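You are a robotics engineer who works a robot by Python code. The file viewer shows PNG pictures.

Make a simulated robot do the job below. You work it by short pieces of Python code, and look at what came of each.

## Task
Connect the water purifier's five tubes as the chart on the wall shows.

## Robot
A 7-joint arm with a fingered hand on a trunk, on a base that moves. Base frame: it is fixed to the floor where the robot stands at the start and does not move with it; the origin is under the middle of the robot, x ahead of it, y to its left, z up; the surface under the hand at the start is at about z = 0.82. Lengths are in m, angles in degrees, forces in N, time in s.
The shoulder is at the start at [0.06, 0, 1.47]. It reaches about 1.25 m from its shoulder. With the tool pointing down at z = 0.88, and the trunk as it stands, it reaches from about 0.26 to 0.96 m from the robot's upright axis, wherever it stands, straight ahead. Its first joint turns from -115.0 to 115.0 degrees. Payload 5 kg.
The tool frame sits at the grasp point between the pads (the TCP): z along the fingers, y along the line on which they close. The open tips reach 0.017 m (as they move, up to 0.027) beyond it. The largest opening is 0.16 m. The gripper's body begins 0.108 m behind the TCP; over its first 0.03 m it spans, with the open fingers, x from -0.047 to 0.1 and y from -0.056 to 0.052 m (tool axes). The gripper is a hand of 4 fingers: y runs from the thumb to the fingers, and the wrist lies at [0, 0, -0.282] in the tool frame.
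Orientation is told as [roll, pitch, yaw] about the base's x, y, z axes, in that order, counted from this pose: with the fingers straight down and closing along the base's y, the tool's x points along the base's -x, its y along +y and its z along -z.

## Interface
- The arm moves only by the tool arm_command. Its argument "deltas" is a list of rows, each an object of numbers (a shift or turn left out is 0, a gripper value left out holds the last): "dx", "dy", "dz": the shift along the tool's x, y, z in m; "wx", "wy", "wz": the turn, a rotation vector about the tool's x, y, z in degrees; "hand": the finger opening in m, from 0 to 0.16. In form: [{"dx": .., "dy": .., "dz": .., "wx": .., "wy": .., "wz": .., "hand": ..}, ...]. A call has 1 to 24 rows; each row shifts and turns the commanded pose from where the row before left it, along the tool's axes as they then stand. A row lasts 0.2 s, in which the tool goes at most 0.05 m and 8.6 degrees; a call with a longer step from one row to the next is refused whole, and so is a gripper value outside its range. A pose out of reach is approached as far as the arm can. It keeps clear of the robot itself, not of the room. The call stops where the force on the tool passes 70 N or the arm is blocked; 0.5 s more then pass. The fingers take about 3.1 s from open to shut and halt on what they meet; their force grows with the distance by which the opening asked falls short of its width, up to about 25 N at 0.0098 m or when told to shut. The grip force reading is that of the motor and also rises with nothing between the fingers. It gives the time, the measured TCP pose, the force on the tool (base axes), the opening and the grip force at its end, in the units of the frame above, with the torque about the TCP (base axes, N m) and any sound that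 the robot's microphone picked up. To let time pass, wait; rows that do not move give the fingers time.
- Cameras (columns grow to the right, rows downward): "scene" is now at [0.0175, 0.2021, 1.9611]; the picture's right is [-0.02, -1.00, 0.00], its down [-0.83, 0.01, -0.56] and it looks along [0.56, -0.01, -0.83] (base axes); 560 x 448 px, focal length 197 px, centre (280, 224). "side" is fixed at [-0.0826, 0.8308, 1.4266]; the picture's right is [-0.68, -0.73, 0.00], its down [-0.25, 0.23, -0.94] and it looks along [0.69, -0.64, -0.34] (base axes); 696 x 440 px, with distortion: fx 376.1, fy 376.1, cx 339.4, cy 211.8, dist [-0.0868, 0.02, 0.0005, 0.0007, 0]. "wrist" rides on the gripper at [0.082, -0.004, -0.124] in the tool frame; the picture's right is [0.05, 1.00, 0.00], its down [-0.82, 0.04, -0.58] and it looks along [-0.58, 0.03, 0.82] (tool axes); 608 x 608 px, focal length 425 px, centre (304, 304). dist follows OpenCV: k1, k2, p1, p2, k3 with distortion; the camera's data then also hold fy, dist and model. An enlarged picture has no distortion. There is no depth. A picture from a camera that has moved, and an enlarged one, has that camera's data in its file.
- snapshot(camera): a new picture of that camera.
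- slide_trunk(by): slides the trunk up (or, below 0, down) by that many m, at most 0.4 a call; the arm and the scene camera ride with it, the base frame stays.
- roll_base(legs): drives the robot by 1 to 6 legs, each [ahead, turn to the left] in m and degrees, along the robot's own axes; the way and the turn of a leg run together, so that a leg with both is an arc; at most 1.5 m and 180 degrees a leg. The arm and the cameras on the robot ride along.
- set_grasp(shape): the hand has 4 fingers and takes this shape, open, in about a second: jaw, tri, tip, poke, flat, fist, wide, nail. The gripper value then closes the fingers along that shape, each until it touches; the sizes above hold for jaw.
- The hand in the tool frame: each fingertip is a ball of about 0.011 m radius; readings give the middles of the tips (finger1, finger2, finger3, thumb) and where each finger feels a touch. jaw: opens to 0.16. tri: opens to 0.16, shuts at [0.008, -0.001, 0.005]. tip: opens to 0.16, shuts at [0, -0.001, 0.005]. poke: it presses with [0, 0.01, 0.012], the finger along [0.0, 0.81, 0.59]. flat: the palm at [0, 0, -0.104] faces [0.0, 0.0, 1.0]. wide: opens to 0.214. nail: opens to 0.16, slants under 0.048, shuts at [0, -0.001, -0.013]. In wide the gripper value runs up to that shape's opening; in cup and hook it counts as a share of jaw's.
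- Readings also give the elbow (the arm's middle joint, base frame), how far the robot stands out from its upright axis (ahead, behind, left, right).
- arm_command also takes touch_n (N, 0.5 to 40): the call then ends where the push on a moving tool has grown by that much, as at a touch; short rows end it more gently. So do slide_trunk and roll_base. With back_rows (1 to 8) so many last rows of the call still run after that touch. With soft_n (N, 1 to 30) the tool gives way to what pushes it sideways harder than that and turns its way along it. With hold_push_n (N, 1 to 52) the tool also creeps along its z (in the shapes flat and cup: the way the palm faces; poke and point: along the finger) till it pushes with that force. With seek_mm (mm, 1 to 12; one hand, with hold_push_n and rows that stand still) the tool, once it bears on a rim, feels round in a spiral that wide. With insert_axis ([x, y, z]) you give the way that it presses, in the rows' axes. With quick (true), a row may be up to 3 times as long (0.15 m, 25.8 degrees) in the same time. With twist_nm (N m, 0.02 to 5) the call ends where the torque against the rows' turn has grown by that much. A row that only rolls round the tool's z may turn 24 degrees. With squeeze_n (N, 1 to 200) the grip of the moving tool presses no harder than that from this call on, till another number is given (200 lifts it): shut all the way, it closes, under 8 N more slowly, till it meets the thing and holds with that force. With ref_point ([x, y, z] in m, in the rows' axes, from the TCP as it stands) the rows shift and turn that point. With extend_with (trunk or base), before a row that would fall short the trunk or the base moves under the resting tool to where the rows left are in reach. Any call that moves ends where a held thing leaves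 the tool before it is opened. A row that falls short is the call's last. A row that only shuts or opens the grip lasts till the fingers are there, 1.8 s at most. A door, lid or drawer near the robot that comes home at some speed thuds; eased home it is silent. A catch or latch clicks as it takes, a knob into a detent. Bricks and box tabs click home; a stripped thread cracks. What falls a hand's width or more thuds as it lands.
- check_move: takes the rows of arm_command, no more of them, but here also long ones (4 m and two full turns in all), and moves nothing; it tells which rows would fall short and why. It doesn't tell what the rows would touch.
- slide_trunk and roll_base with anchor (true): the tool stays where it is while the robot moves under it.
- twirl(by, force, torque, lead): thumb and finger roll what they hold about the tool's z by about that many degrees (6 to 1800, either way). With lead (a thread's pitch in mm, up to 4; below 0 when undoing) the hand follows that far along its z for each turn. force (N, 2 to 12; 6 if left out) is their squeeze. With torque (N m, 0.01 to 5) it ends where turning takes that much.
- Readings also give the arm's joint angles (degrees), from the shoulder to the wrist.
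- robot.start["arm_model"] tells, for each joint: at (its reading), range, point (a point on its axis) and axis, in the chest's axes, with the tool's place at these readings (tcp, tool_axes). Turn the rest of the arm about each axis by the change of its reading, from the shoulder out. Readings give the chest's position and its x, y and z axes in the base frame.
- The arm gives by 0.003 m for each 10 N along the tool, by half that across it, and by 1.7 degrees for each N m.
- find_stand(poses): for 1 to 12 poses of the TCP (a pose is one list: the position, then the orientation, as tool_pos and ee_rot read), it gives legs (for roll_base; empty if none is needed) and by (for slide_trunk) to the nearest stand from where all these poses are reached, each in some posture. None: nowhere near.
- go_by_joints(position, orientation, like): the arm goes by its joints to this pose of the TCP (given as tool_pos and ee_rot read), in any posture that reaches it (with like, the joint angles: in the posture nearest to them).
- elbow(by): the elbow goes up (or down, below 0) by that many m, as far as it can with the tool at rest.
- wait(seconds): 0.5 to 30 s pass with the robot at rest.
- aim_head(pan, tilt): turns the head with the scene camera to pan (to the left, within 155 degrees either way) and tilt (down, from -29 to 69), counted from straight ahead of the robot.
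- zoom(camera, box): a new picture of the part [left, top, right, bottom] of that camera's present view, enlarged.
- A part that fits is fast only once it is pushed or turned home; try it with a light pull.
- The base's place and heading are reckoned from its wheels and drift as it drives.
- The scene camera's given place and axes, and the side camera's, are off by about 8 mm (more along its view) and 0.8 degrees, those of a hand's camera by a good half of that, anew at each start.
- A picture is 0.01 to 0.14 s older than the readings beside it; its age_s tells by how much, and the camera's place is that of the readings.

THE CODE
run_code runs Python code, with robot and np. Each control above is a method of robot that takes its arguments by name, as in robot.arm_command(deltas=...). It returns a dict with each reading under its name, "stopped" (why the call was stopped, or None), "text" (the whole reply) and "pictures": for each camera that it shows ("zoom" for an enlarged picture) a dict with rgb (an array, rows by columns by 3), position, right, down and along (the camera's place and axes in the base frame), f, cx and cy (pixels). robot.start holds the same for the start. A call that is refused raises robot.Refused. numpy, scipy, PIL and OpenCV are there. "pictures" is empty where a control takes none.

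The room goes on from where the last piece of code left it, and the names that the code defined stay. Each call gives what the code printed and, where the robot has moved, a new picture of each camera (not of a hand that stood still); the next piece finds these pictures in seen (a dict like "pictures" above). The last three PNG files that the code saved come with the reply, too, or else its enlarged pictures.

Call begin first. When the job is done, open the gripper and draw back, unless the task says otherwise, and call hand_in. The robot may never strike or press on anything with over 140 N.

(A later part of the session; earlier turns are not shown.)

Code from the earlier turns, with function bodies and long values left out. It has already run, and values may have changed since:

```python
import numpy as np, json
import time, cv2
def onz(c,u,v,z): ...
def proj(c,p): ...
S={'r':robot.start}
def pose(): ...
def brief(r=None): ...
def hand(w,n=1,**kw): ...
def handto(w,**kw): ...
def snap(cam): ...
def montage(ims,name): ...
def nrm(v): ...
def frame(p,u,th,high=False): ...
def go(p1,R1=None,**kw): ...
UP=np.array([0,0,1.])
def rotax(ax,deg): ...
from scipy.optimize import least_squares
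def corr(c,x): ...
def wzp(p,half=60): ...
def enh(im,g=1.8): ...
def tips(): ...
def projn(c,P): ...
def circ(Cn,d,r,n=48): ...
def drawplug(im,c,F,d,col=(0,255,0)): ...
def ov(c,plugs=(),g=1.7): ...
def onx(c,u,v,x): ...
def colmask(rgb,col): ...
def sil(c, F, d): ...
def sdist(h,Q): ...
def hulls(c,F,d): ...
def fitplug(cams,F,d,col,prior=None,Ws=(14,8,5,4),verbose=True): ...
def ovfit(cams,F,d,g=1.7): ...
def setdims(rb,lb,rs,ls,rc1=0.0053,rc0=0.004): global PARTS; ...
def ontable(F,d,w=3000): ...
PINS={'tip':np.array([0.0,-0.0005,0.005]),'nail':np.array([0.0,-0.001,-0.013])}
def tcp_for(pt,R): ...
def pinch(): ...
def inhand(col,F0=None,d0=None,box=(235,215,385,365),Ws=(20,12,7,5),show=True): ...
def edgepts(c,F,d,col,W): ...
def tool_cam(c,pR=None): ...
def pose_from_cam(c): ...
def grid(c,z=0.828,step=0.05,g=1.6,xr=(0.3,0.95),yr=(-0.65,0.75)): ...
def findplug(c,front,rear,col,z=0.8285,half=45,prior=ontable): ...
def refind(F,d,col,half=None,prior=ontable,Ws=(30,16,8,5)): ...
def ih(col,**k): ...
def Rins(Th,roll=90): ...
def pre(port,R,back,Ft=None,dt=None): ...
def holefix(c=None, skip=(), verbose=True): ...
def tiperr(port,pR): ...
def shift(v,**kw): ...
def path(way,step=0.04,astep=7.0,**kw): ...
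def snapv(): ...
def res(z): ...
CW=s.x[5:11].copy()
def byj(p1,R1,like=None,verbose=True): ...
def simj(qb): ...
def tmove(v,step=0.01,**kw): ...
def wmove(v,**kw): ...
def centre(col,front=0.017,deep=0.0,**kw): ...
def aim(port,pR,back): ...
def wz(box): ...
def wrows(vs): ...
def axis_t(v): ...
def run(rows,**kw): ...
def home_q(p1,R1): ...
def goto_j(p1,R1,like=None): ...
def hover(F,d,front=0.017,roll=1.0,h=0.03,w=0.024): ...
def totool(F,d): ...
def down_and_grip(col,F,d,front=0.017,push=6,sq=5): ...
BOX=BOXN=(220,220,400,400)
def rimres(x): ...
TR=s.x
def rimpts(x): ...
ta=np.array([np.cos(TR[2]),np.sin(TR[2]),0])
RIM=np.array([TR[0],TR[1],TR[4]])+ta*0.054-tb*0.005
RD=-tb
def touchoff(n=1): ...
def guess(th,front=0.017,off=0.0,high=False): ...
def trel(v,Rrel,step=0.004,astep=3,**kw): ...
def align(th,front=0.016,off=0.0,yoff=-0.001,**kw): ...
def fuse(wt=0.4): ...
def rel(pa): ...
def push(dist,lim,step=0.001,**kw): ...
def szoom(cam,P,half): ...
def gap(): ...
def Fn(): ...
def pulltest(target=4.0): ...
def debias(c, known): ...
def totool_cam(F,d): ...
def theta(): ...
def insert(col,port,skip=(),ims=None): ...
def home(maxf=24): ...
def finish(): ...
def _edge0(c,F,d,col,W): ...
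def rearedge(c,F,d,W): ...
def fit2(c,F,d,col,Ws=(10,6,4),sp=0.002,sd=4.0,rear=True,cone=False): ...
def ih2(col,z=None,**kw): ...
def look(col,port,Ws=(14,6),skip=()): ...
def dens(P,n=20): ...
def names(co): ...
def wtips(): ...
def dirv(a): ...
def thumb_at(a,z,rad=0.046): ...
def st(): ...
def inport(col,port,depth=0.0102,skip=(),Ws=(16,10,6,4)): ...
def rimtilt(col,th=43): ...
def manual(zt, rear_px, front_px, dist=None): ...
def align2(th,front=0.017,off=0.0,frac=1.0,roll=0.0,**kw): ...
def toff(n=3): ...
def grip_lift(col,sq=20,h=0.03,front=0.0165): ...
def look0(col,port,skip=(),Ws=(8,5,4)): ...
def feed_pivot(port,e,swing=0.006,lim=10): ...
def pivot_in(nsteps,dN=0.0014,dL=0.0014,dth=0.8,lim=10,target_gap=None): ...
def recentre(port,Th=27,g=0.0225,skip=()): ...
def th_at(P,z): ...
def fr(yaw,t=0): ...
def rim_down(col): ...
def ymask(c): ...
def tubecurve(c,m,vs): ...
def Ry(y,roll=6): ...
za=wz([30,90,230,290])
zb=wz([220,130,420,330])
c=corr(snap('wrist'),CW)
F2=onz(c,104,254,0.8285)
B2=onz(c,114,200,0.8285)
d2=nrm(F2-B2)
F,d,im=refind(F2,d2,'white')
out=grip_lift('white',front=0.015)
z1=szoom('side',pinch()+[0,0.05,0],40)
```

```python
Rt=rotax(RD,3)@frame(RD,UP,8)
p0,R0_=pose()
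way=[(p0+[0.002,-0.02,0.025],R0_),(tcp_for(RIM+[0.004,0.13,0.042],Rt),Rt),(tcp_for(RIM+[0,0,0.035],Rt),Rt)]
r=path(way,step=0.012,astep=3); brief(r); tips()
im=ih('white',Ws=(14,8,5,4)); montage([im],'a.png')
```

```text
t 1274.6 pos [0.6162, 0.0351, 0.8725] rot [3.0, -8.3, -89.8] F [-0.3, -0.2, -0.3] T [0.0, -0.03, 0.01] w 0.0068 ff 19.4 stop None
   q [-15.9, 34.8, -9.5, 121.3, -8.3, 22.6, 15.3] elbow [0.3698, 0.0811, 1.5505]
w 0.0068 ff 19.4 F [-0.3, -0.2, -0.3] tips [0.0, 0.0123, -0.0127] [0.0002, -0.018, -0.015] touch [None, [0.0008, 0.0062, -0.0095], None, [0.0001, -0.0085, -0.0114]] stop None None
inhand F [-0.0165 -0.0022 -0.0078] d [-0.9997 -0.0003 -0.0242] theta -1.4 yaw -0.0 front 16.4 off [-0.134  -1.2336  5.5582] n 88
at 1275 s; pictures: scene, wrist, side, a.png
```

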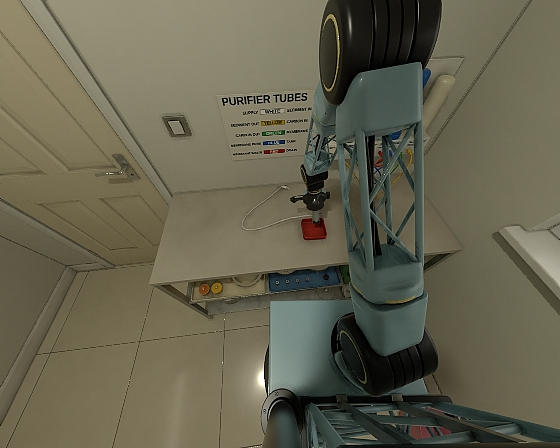

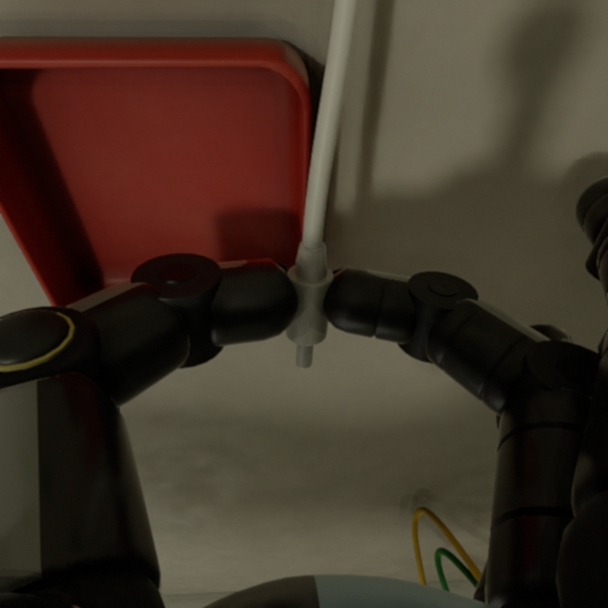

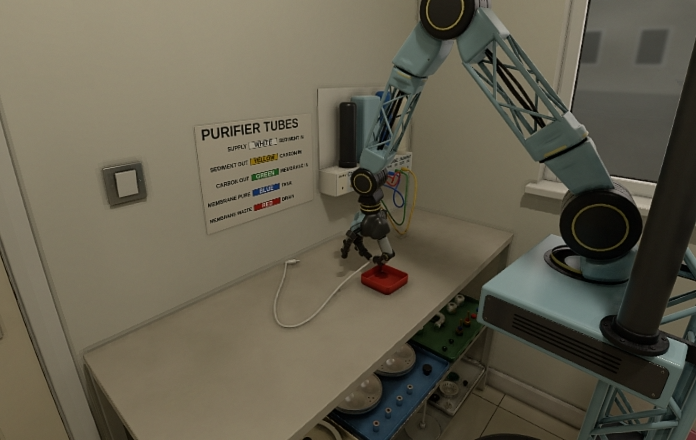

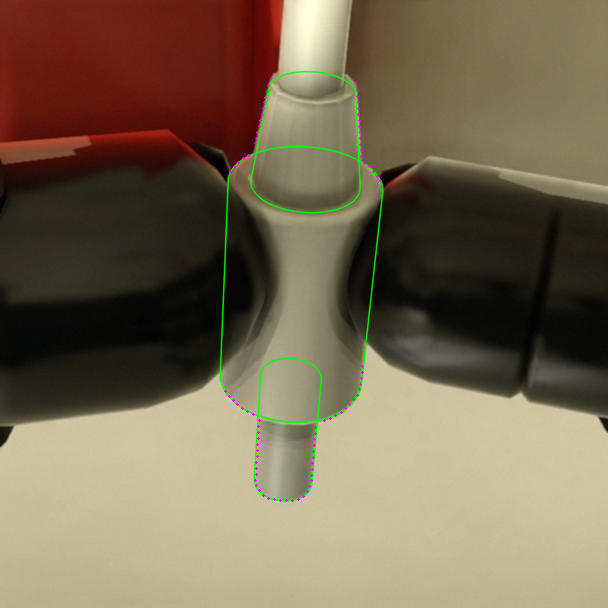

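```python
i0=rim_down('white'); montage([i0],'a.png')
```

```text
-0.0006878238208419084 0.030620615485120628
STOPPED stopped in row 6: the force on the tool changed by as much as was asked; the commanded pos
w 0.0068 ff 20.2 F [0.7, -0.2, 0.6] tips [0.0, 0.0123, -0.0127] [0.0002, -0.018, -0.015] touch [None, [0.0001, 0.0058, -0.0093], None, [0.0001, -0.0093, -0.0111]] stop stopped in row 6: the force on the tool changed by as much as was asked; the commanded pose now lies on the row's line, as far along as the tool got None
[0.0014 0.0018 0.0141]
w 0.0165 ff 0.0 F [0.6, -0.5, 0.5] tips [-0.0001, 0.0182, -0.0118] [0.0007, -0.0213, -0.0154] touch None stop None None
inhand F [-0.0143 -0.0026 -0.0106] d [-0.9981 -0.0471 -0.0393] theta -2.3 yaw -2.7 front 14.3 off [-0.0701 -0.96    2.9274] n 134
[-0.0006 -0.0156  0.0129] [-0.0456 -0.9825  0.1805]
at 1279 s; pictures: scene, wrist, side, a.png
```

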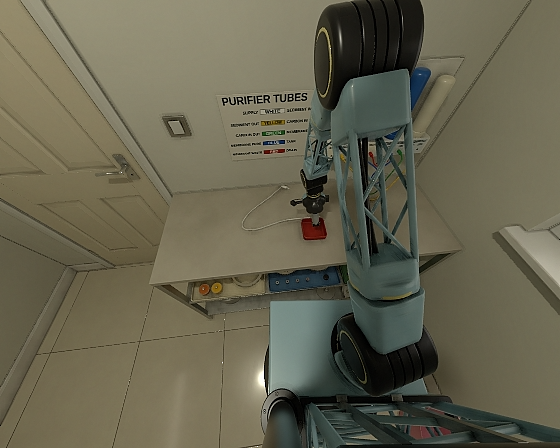

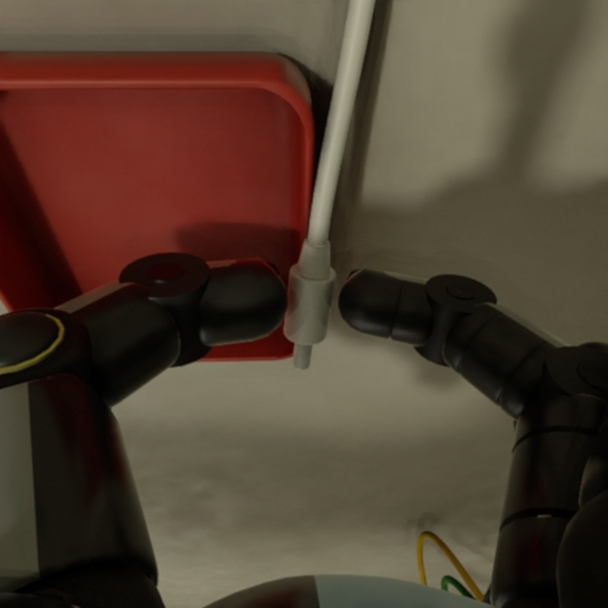

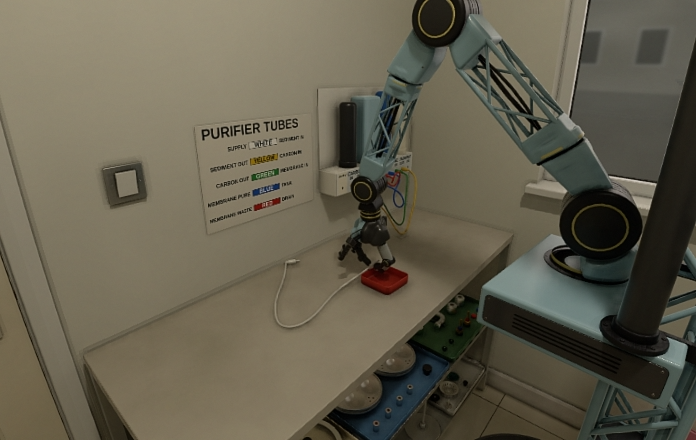

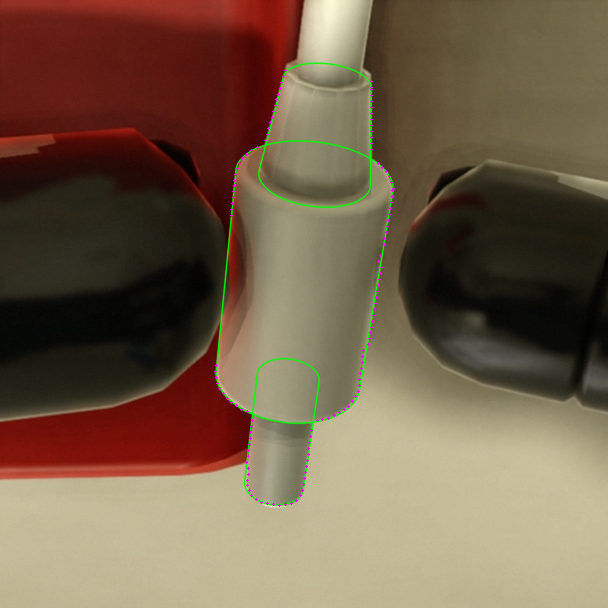

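```python
def rimrep():
    p,R=pose(); Fq=p+R@S['Ft']; dq=R@S['dt']; Bq=Fq-0.0236*dq
    print('  rear rel rim (across,along,up) mm',np.round([(Bq-RIM)@ta*1e3,(Bq-RIM)@RD*1e3,(Bq-RIM)[2]*1e3],1),'dir',dq.round(3),'F',S['r']['wrist_force'])
r=align2(15,front=0.017,off=-0.001,frac=0.3,roll=1); i1=ih('white',Ws=(14,8,5,4)); rimrep()
r=align2(29,front=0.017,off=0.0,frac=0.3,roll=1); i2=ih('white',Ws=(14,8,5,4)); rimrep()
montage([i1,i2],'a.png')
```

```text
align [-1.3  0.3  3.4] [ -0.9 -17.3   0.9]
inhand F [-0.0182 -0.0006 -0.0058] d [-0.9686 -0.0366  0.2459] theta 14.2 yaw -2.1 front 19.4 off [0.5744 1.1587 2.4351] n 108
  rear rel rim (across,along,up) mm [ 3.  -6.4  8. ] dir [-0.049 -0.981  0.19 ] F [-0.3, 1.0, 0.3]
align [-5.1  2.2  2.6] [ -0.7 -14.8   1. ]
inhand F [-0.021   0.0001  0.006 ] d [-0.9354 -0.0171  0.3533] theta 20.7 yaw -1.0 front 26.3 off [3.6257 1.5916 9.6759] n 83
  rear rel rim (across,along,up) mm [4.  6.3 0. ] dir [-0.055 -0.943  0.328] F [-0.7, 0.3, -0.4]
at 1283 s; pictures: scene, wrist, side, a.png
```

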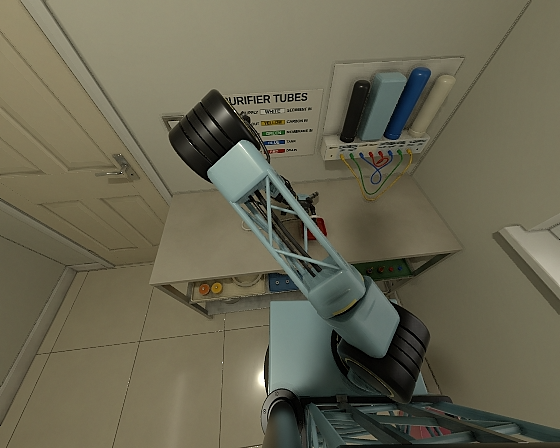

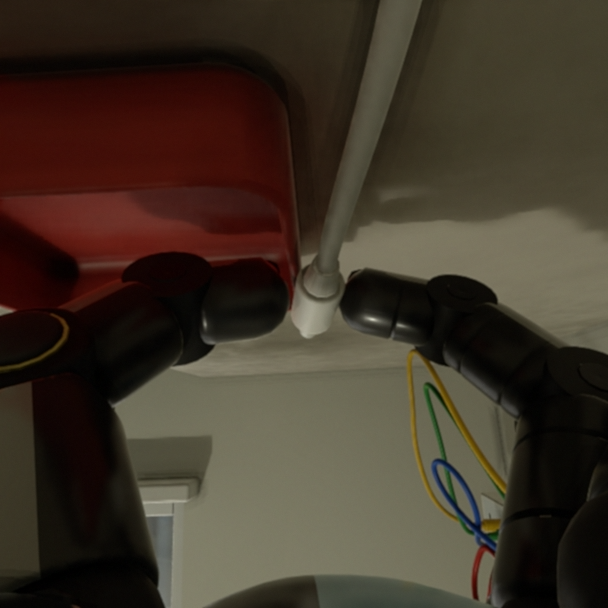

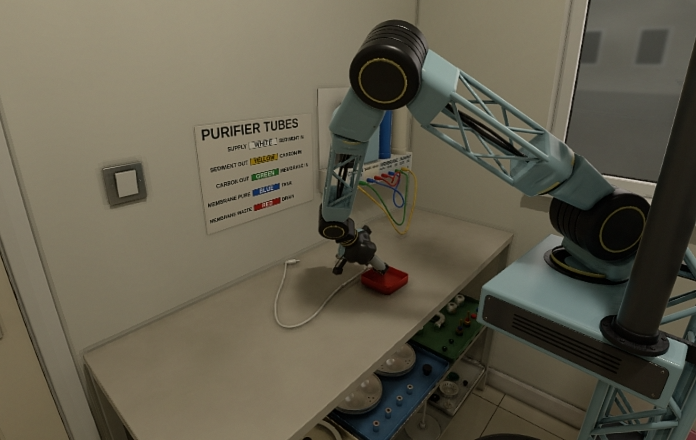

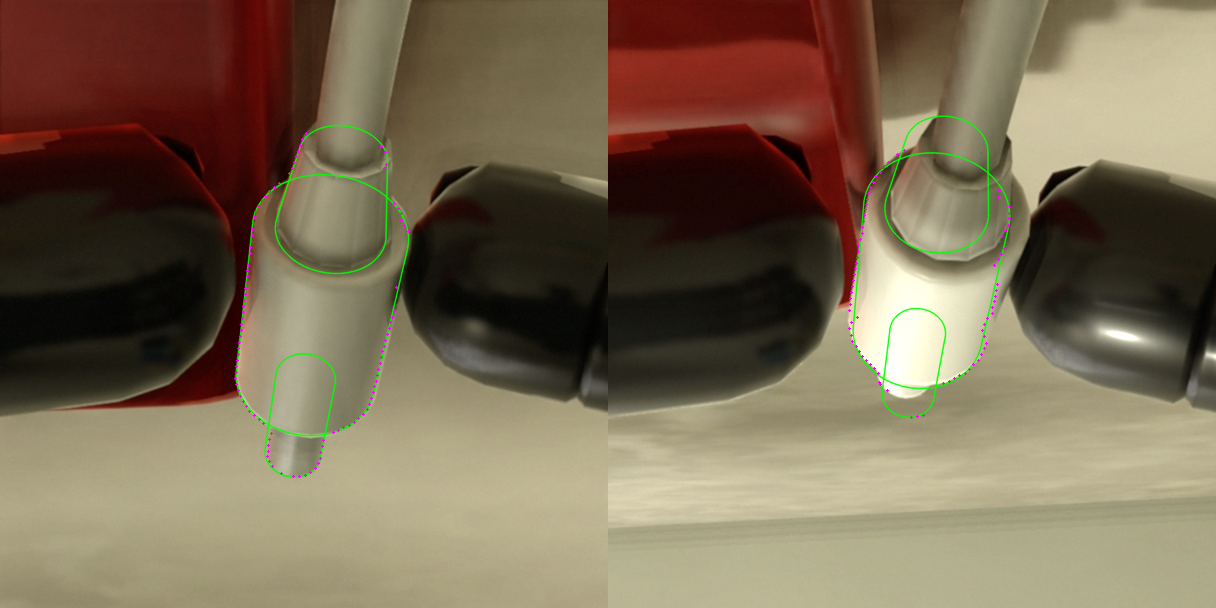

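```python
z=wz(BOX); zt=tool_cam(z)
manual(zt,(338,222),(311,322))
print(theta())
ia=ovfit([zt],S['Ft'],S['dt'])[0]
S['nostem']=True
ib=ih2('white',z=z,Ws=(6,4,4),sp=0.002,sd=4); rimrep()
montage([ia,ib],'a.png'); print(BOX)
```

```text
30.36414523462133
inhand theta 28.7 yaw -2.8 front 13.5 off [0.8 1.2 1.6] n [0, 65, 0, 13] res 0.29
  rear rel rim (across,along,up) mm [ 4.  -9.2  5.2] dir [-0.075 -0.979  0.19 ] F [-0.7, 0.3, -0.4]
(220, 220, 400, 400)
at 1283 s; pictures: a.png
```

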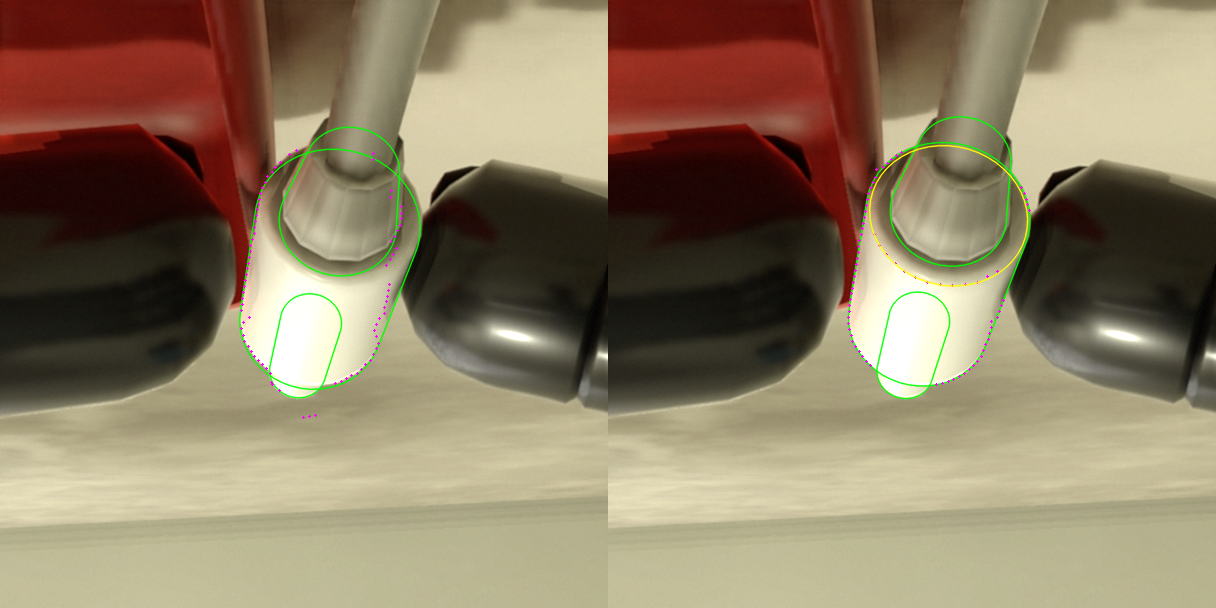

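```python
r=run(wrows([-0.001*ta]*4+[np.zeros(3)])); tips()
z=wz(BOX); ib=ih2('white',z=z,Ws=(14,8,4,4),sp=0.002,sd=4); rimrep()
montage([ib],'a.png')
```

```text
w 0.0161 ff 0.0 F [-0.7, 0.1, -0.4] tips [-0.0004, 0.0187, -0.0124] [-0.0002, -0.0218, -0.014] touch None stop None None
inhand theta 28.4 yaw -4.6 front 13.4 off [0.7 1.3 1.5] n [0, 65, 0, 13] res 0.44
  rear rel rim (across,along,up) mm [ 2.6 -9.9  4.3] dir [-0.106 -0.975  0.193] F [-0.7, 0.1, -0.4]
at 1284 s; pictures: scene, wrist, side, a.png
```

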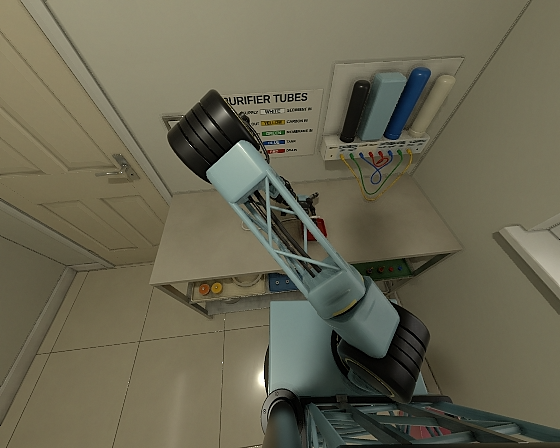

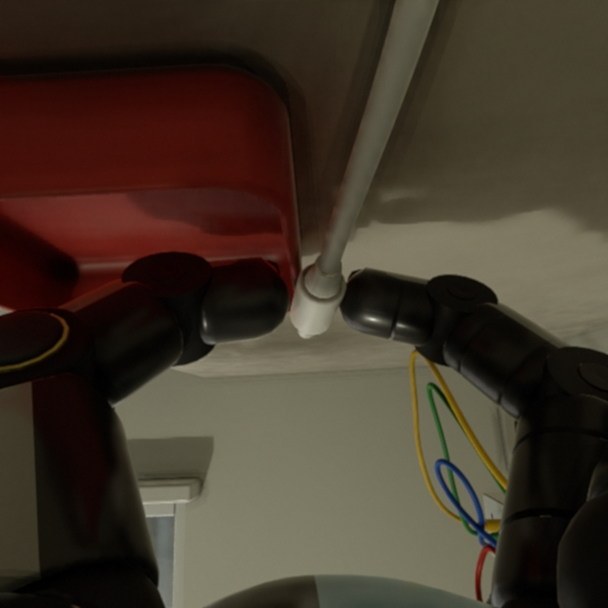

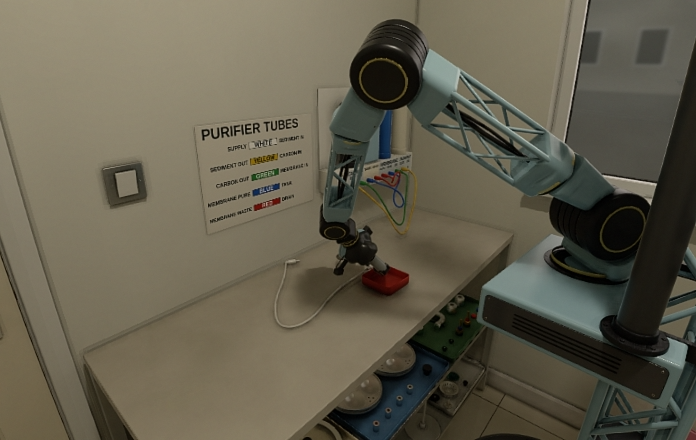

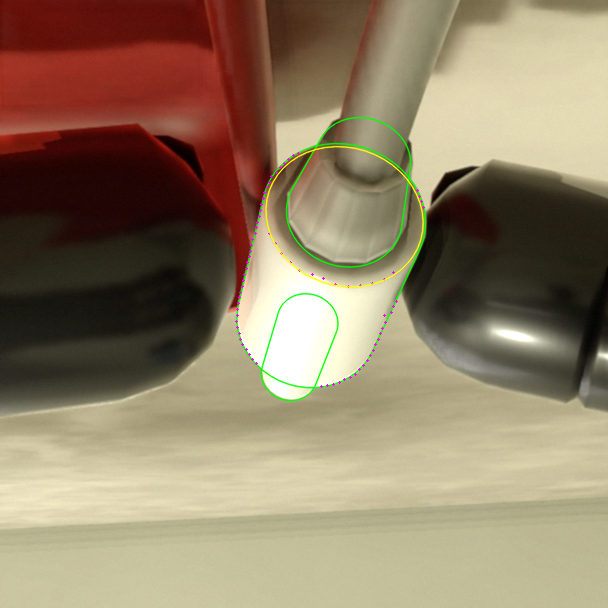

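```python
pn=PINS['nail']+np.array([0,-0.001,0]); 
Fsave=S['Ft'].copy(); S['Ft']=S['Ft']-np.array([0,0.0022,0])   # do not follow it sideways
r=align2(41,front=0.0178,off=0.0008,frac=0.3,roll=0); S['Ft']=S['Ft']+np.array([0,0.0022,0]); tips()
z=wz(BOX); ia=ovfit([tool_cam(z)],S['Ft'],S['dt'])[0]; ib=ih2('white',z=z,Ws=(14,8,4,4),sp=0.002,sd=4); rimrep()
montage([enh(z['rgb']),ib],'a.png')
```

```text
align [ 1.3  0.2 -1.6] [  0.8 -12.6   1.2]
w 0.0164 ff 0.0 F [0.9, 0.2, -1.2] tips [-0.0004, 0.0187, -0.0124] [-0.0002, -0.0218, -0.014] touch None stop None None
inhand theta 51.4 yaw -1.8 front 18.1 off [1.  0.7 0.8] n [0, 37, 0, 3] res 1.00
  rear rel rim (across,along,up) mm [ 0.1 -9.4  5.2] dir [-0.065 -0.998  0.014] F [0.9, 0.2, -1.2]
at 1285 s; pictures: scene, wrist, side, a.png
```

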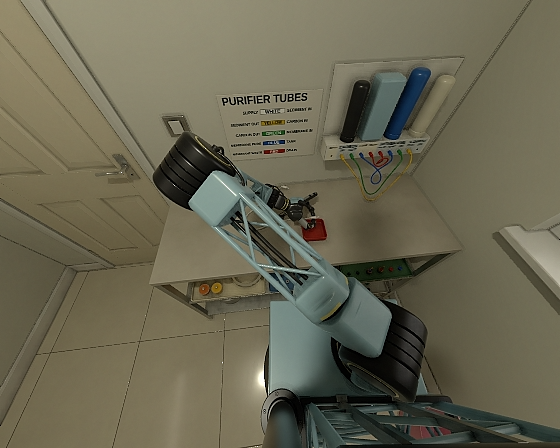

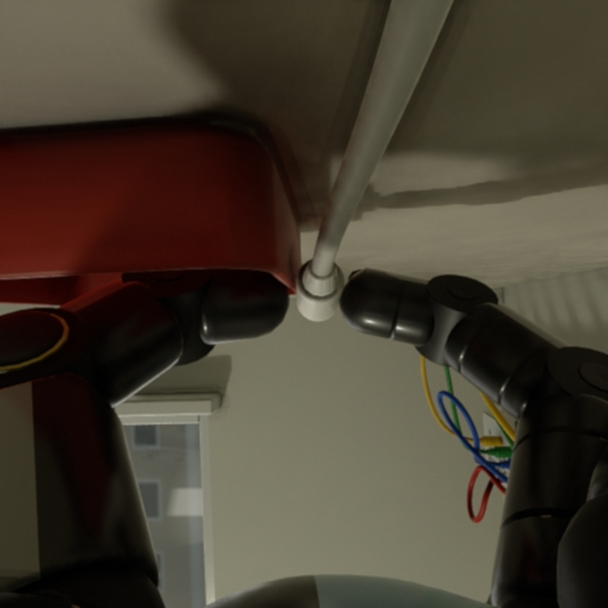

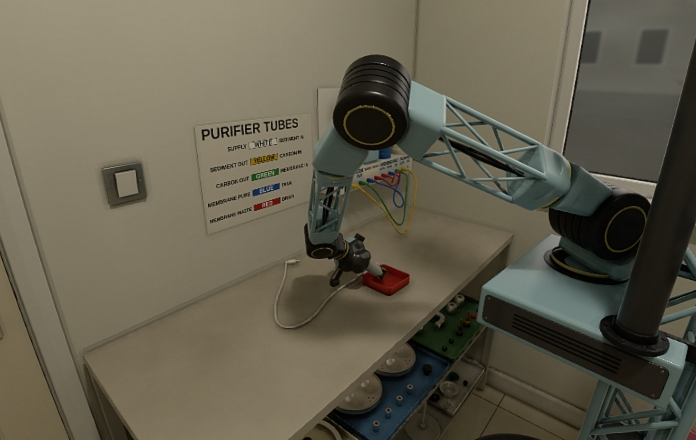

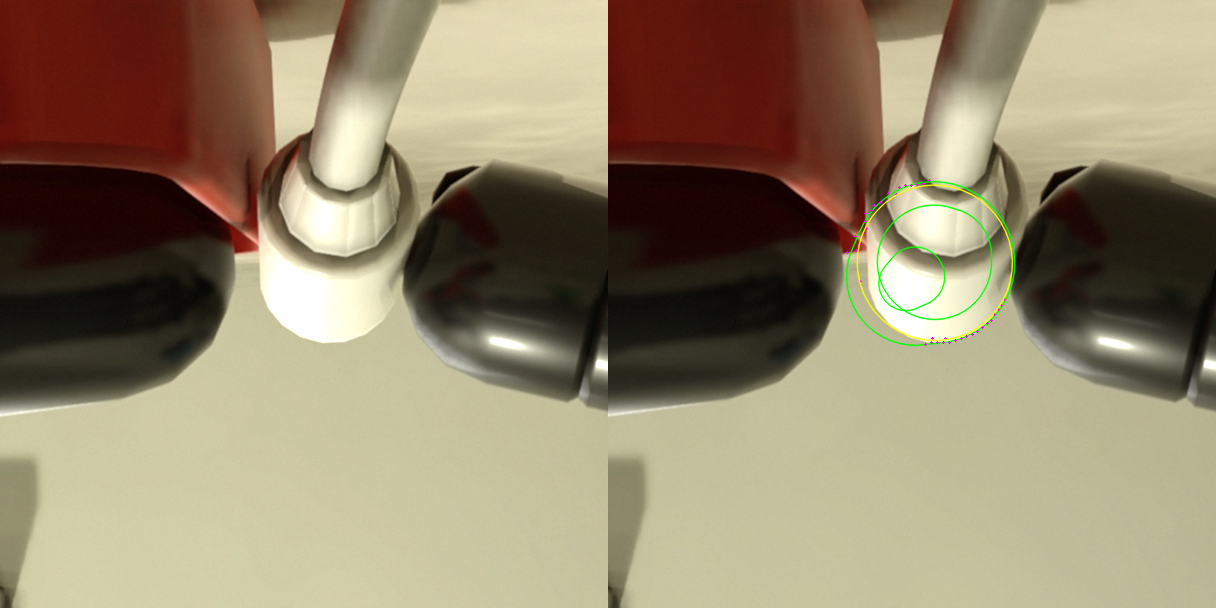

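```python
zt=tool_cam(z)
manual(zt,(340,205),(329,275),dist=zt['f']*0.015/159)
print(theta())
ia=ovfit([zt],S['Ft'],S['dt'])[0]
ib=ih2('white',z=z,Ws=(5,4,4),sp=0.002,sd=4); rimrep()
c=corr(snap('wrist'),CW)
im=enh(c['rgb']).copy()
for s in np.linspace(-0.05,0.05,21):
    u,v=proj(c,RIM+s*RD); cv2.circle(im,(int(u),int(v)),1,(0,255,255),-1)
z1=szoom('side',pinch(),22)
montage([ib,im,z1['rgb']],'a.png')
```

```text
38.613690410262954
inhand theta 37.4 yaw 2.5 front 18.6 off [3.7 1.8 4.7] n [0, 68, 0, 13] res 0.59
  rear rel rim (across,along,up) mm [ 1.3 -7.2 -0.5] dir [-0.012 -0.965  0.261] F [0.9, 0.2, -1.2]
at 1285 s; pictures: a.png
```

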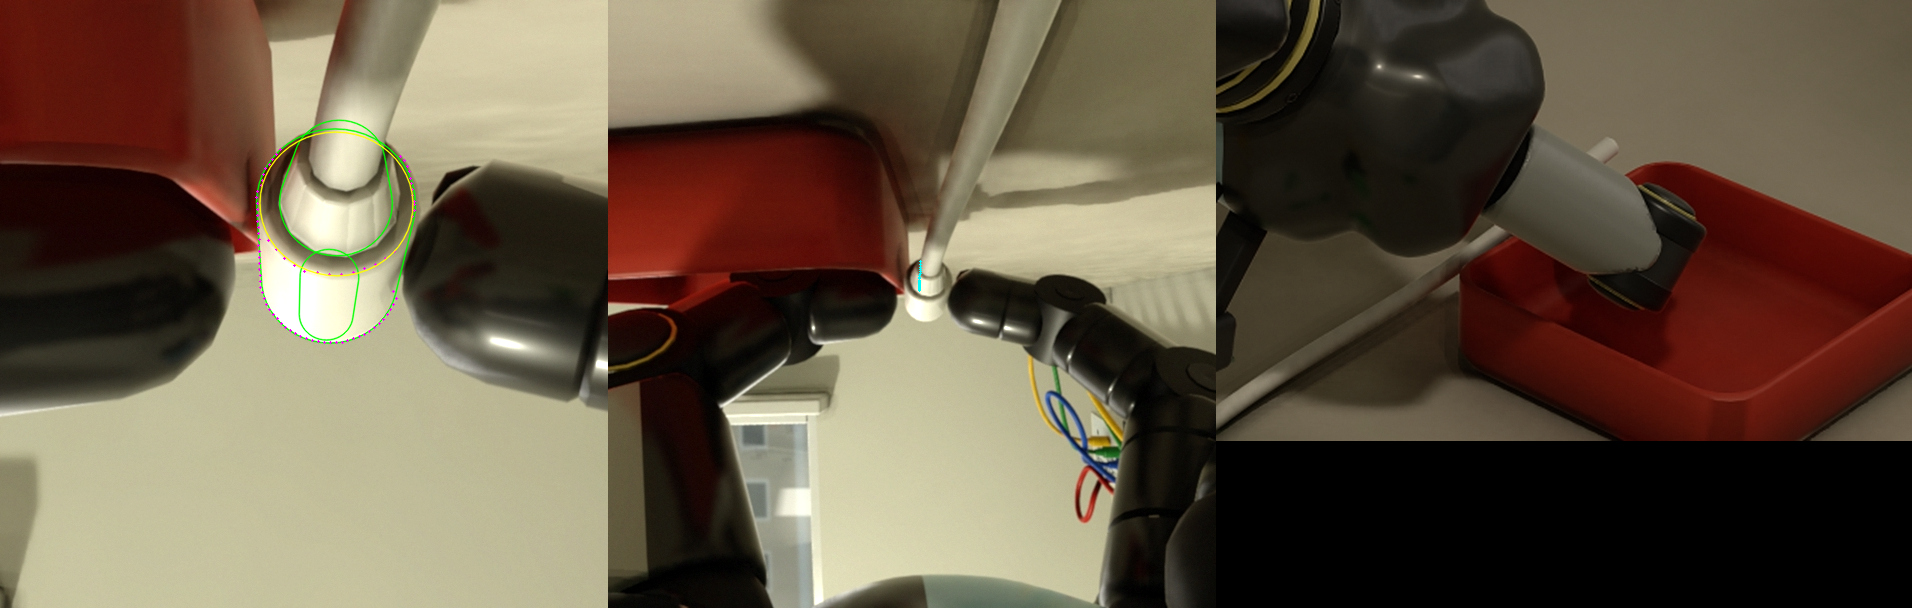

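```python
ims=[]
for k in range(2):
    r=run(wrows([0.001*UP]*3+[np.zeros(3)])); z=wz(BOX); ims.append(enh(z['rgb'])); print(pinch()-RIM,r['wrist_force'],r.get('touch'))
montage(ims,'a.png')
```

```text
[-0.      0.0047  0.0092] [0.0, 0.1, 0.7] None
[-0.0002  0.0037  0.0131] [0.6, -1.0, 0.3] None
at 1287 s; pictures: scene, wrist, side, a.png
```

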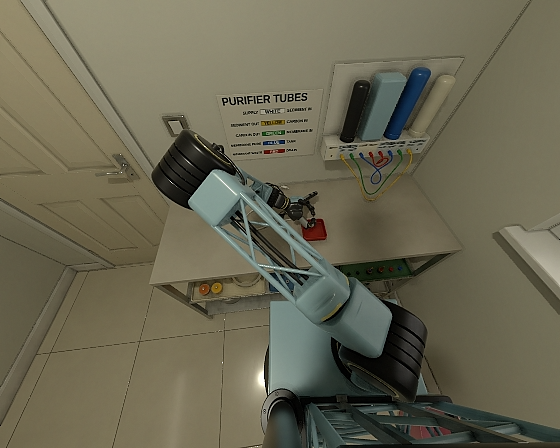

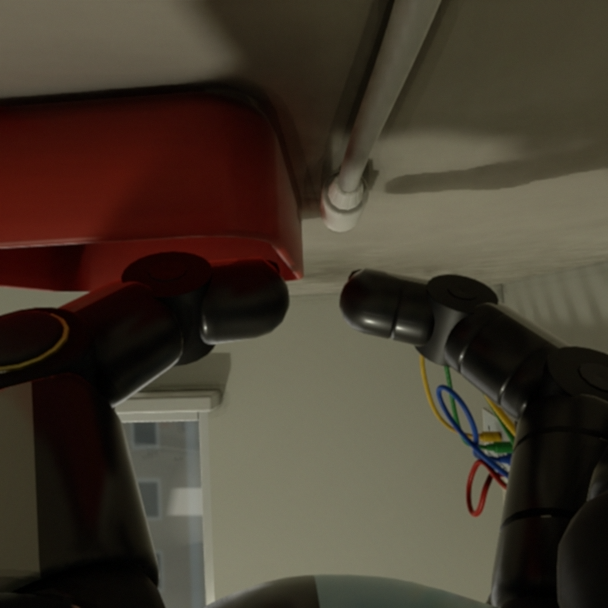

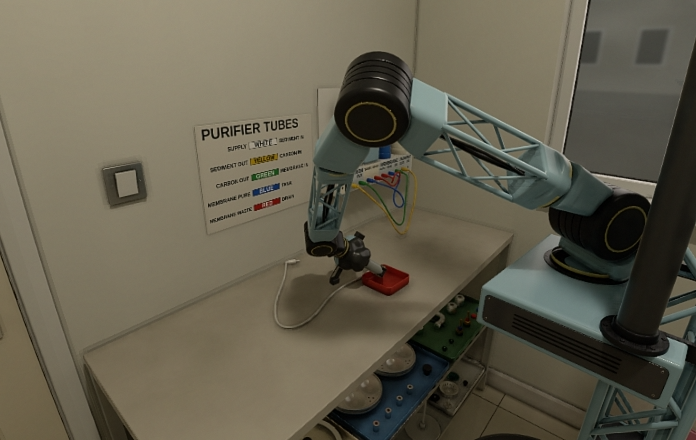

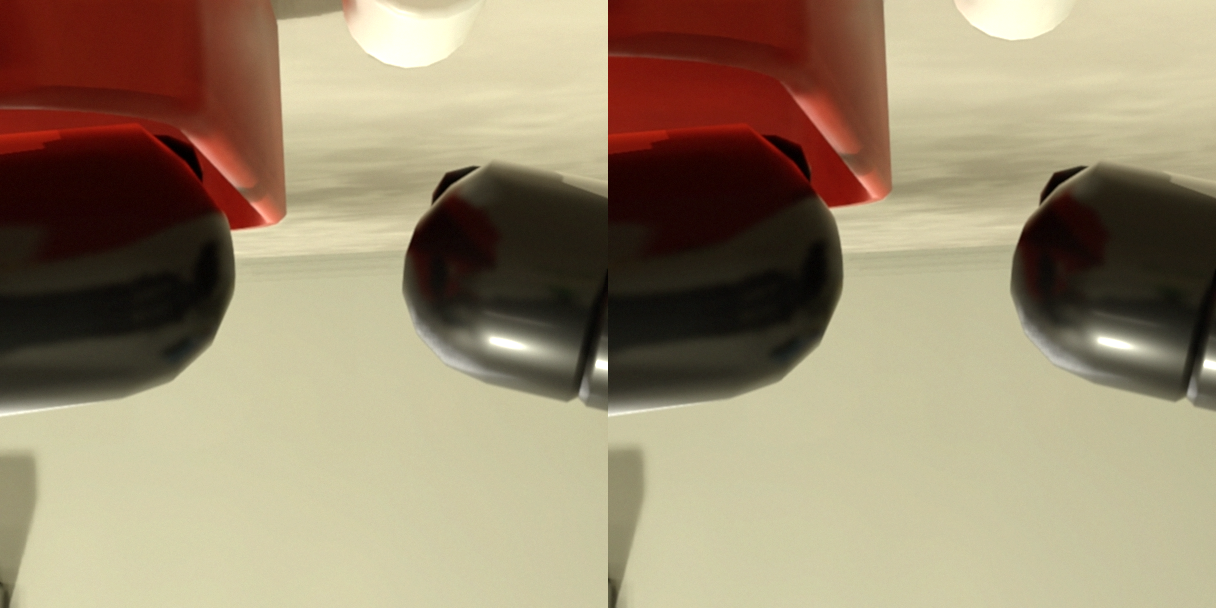

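```python
r=wmove([0,0,0.05],step=0.01)
r=handto(0.022)
R1=fr(-90,0)
r=path([(np.array([0.62,0.05,0.95]),fr(-90,25)),(np.array([0.615,0.03,0.96]),R1)]); brief(r)
```

```text
t 1291.2 pos [0.6129, 0.0292, 0.9597] rot [0.2, -0.5, -89.8] F [-0.9, 0.7, 0.1] T [-0.03, -0.01, 0.0] w 0.0207 ff 0.1 stop None
   q [-16.6, 26.6, -15.9, 119.5, 11.5, 35.2, -7.2] elbow [0.3129, 0.0637, 1.5926]
at 1291 s; pictures: scene, wrist, side
```

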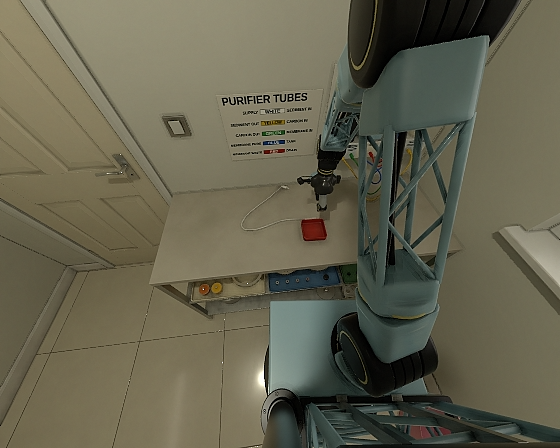

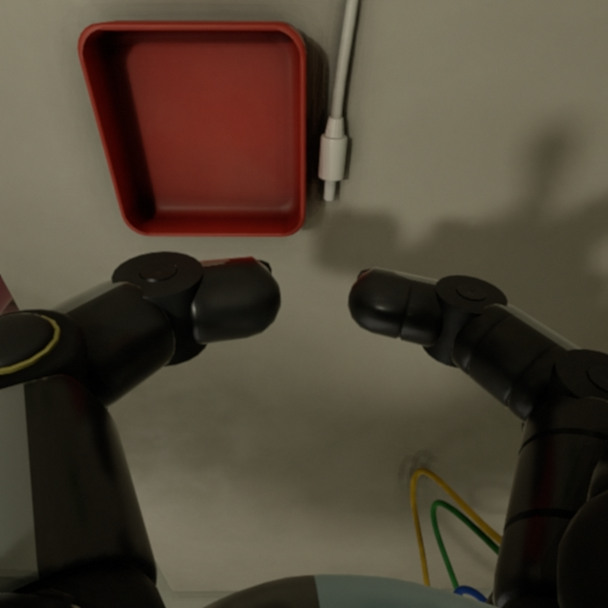

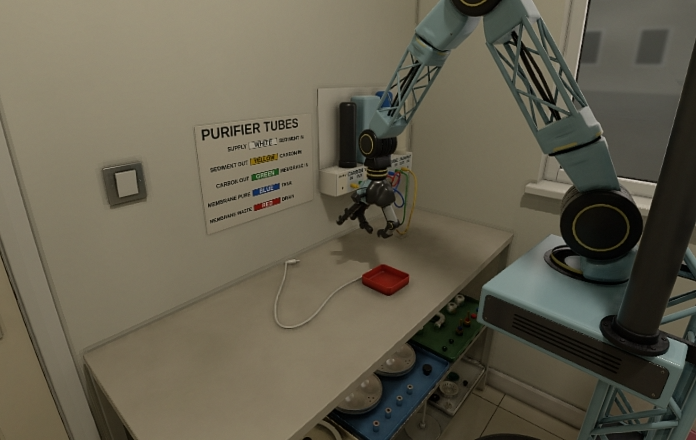

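```python
def trayfit(c,pts):
    # pts: dict side-> pixel list ; sides 'far'(+x),'near','left'(+y),'right'
    P={k:np.array([onz(c,u,v,0.8475)[:2] for u,v in pts[k]]) for k in pts}
    def f(x):
        a=np.array([np.cos(x[2]),np.sin(x[2])]); b=np.array([-a[1],a[0]]); r=[]
        for k,(n,s) in {'far':(a,1),'near':(a,-1),'left':(b,1),'right':(b,-1)}.items():
            if k in P: r+=list(((P[k]-x[:2])@n*s-x[3])*1e3)
        return np.array(r)
    s=least_squares(f,[0.56,0.04,0,0.054]); print('tray',s.x.round(4),'res',np.abs(s.fun).max().round(2)); return s.x
c=corr(seen['wrist'],CW)
TRn=trayfit(c,{'far':[(302.5,60),(302.5,200)],'near':[(86,70),(121,205)],'left':[(130,25),(270,26)],'right':[(160,233),(280,233)]}); print(TR)
r=go([0.63,0.14,0.93],R1); c=corr(snap('wrist'),CW)
```

```text
tray [0.5534 0.0417 0.0567 0.0535] res 0.27
[0.5602 0.0402 0.0101 0.0538 0.8485]
at 1292 s; pictures: scene, wrist, side
```

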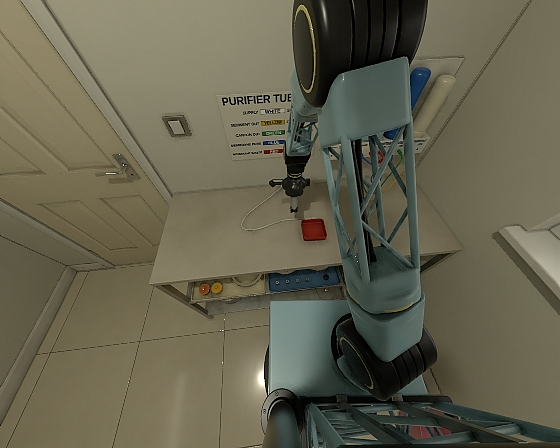

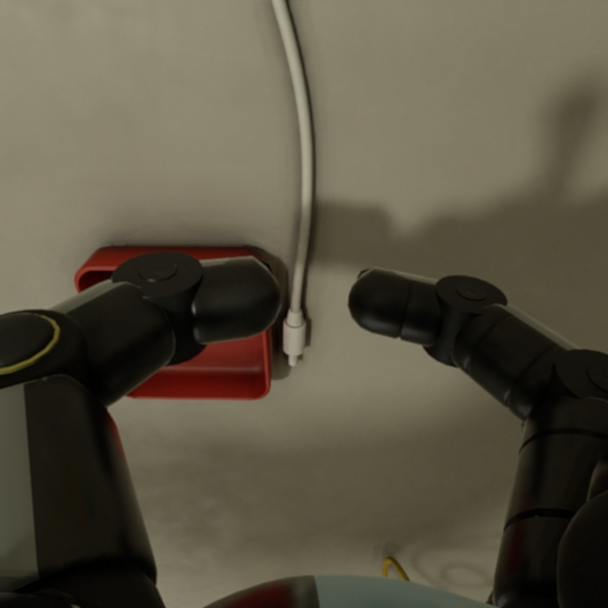

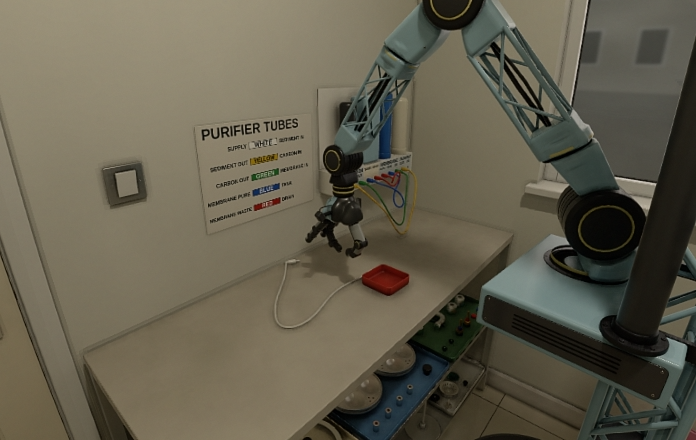

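```python
for uv in [(304,240),(307,200),(307,160),(303,120)]: print(onz(c,*uv,0.8237))
gp=onz(c,307,185,0.8237); gp[2]=0.832; print(gp)
Rg=Ry(-92,roll=6)
path([(tcp_for(gp+[0,0,0.04],Rg),Rg),(tcp_for(gp+[0,0,0.012],Rg),Rg)])
r=wmove([0,0,-0.016],step=0.002,touch_n=2.5); tips(); print(pinch())
```

```text
[0.6281 0.1037 0.8237]
[0.6284 0.129  0.8237]
[0.627  0.1514 0.8237]
[0.6238 0.1713 0.8237]
[0.6278 0.1377 0.832 ]
STOPPED stopped in row 9: the force on the tool changed by as much as was asked; the commanded pos
w 0.0219 ff 0.1 F [0.6, 0.1, 2.3] tips [-0.0001, 0.022, -0.0111] [0.0005, -0.0235, -0.0141] touch [None, None, None, [0.0004, -0.0255, -0.0026]] stop stopped in row 9: the force on the tool changed by as much as was asked; the commanded pose now lies on the row's line, as far along as the tool got None
[0.628  0.1369 0.8353]
at 1296 s; pictures: scene, wrist, side
```

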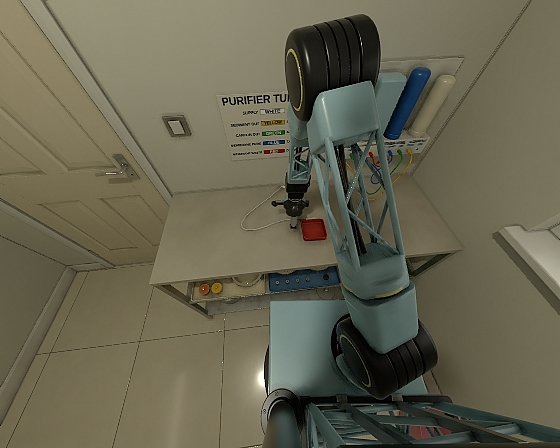

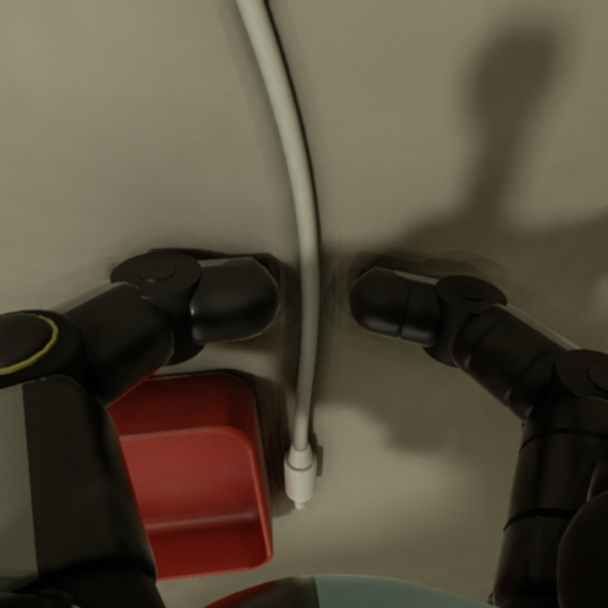

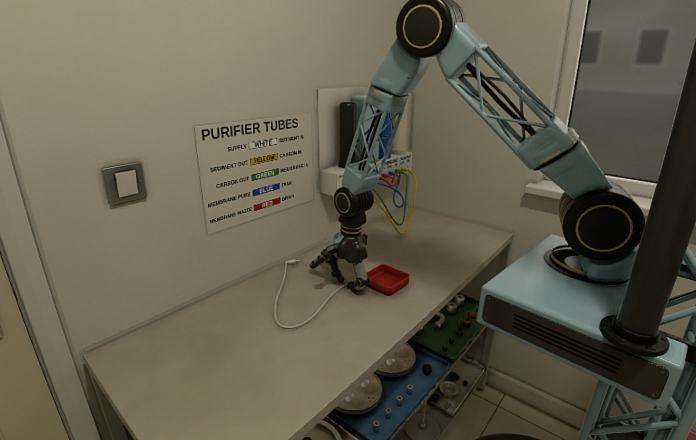

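```python
r=hand(0.0,squeeze_n=8,hold_push_n=3); tips(); print(pinch())
r=wmove([0,0,0.025],step=0.008); r=wmove([0.075,0.0,0.012],step=0.01); tips()
r=wmove([0,0,-0.033],step=0.008); r=handto(0.022); r=wmove([0,0,0.05],step=0.015)
r=go([0.70,0.06,0.93],R1); c=corr(snap('wrist'),CW)
```

```text
w 0.0001 ff 5.7 F [-0.2, 0.1, 4.1] tips [-0.0002, 0.0073, -0.0091] [-0.0002, -0.0133, -0.012] touch [None, None, None, [-0.0003, -0.014, 0.0]] stop None None
[0.6285 0.1374 0.8344]
w 0.0001 ff 8.1 F [-0.3, -0.2, -1.1] tips [-0.0001, 0.0086, -0.0097] [-0.0002, -0.0133, -0.012] touch None stop None None
at 1306 s; pictures: scene, wrist, side
```

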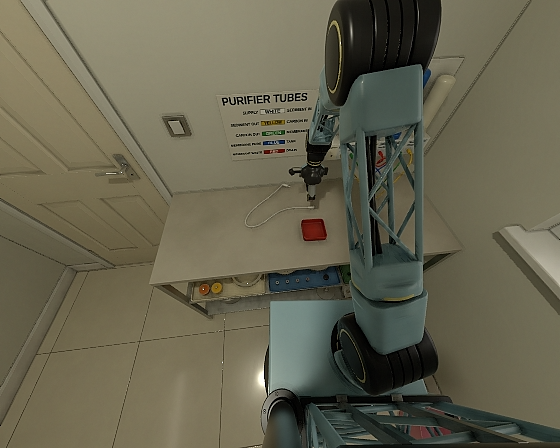

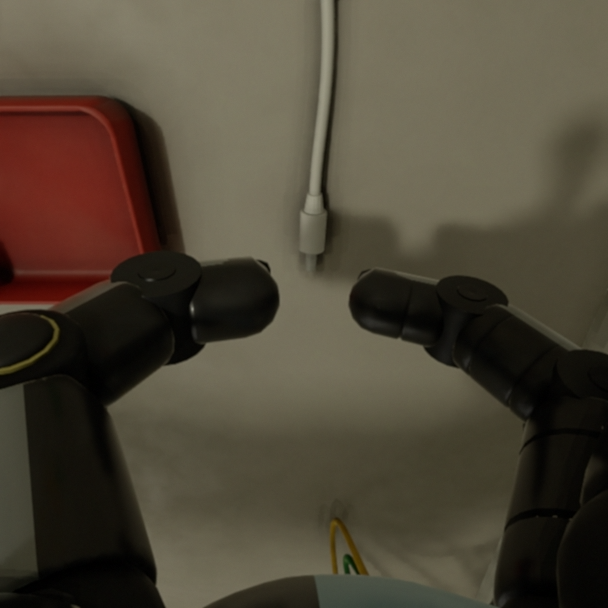

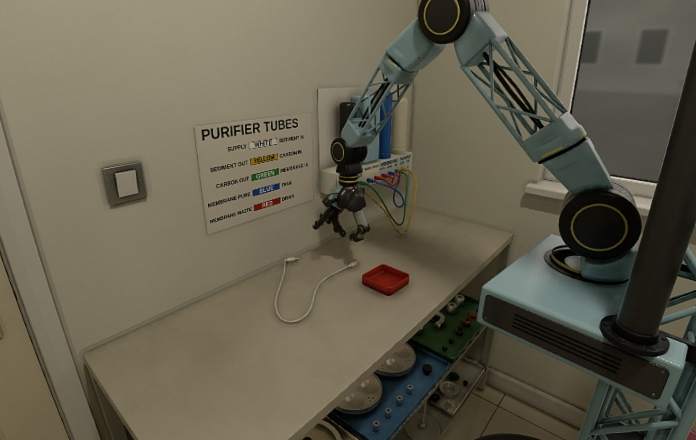

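```python
S['nostem']=False
F,d,im=findplug(c,(312,250),(314,213),'white'); print(F,d,np.degrees(np.arctan2(d[1],d[0])))
Rg=hover(F,d,front=0.0155,roll=0.3,h=0.025)
ims=down_and_grip('white',F,d,front=0.0155)
out=grip_lift('white',front=0.0155)
montage([ims[0],out],'a.png')
```

```text
fit [0.7017 0.0211 0.827 ] [ 0.0149 -0.9995 -0.0271] n [195] med 0.15
[0.7017 0.0211 0.827 ] [ 0.0149 -0.9995 -0.0271] -89.145010413255
fit [0.7016 0.0208 0.8282] [ 0.014  -0.9994 -0.032 ] n [140] med 0.2
STOPPED stopped in row 5: the force on the tool changed by as much as was asked; the commanded pos
w 0.0224 ff 0.1 F [-0.7, 0.1, 0.3] tips [0.0003, 0.0218, -0.0125] [0.0001, -0.023, -0.0141] touch [None, None, None, [-0.0009, -0.0229, -0.0011]] stop stopped in row 5: the force on the tool changed by as much as was asked; the commanded pose now lies on the row's line, as far along as the tool got None
[0.7026 0.0371 0.8317]
w 0.0159 ff 0.0 F [-1.1, -0.5, 8.0] tips [0.0002, 0.0169, -0.0118] [0.0001, -0.0194, -0.0142] touch [None, [-0.0001, 0.0159, -0.0024], None, [-0.0005, -0.0183, -0.0023]] stop None None
[0.7028 0.0367 0.8315]
w 0.0113 ff 9.0 F [1.0, 0.1, 6.5] tips [0.0, 0.0138, -0.013] [0.0003, -0.0189, -0.0146] touch [[0.0303, 0.1182, -0.001], [-0.0003, 0.0061, -0.0103], [-0.0296, 0.1172, -0.0004], [0.0006, -0.0114, -0.0088]] stop None None
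w 0.0085 ff 19.6 F [-0.2, 0.2, -0.3] tips [0.0004, 0.0132, -0.0117] [-0.0001, -0.0173, -0.0147] touch [None, [0.0004, 0.006, -0.01], None, [0.0, -0.0081, -0.0115]] stop None None
inhand F [-0.0171 -0.0015 -0.0079] d [-0.9999  0.0039 -0.0098] theta -0.6 yaw 0.2 front 17.1 off [-0.0538 -0.6159  5.2223] n 86
at 1313 s; pictures: scene, wrist, side, a.png
```

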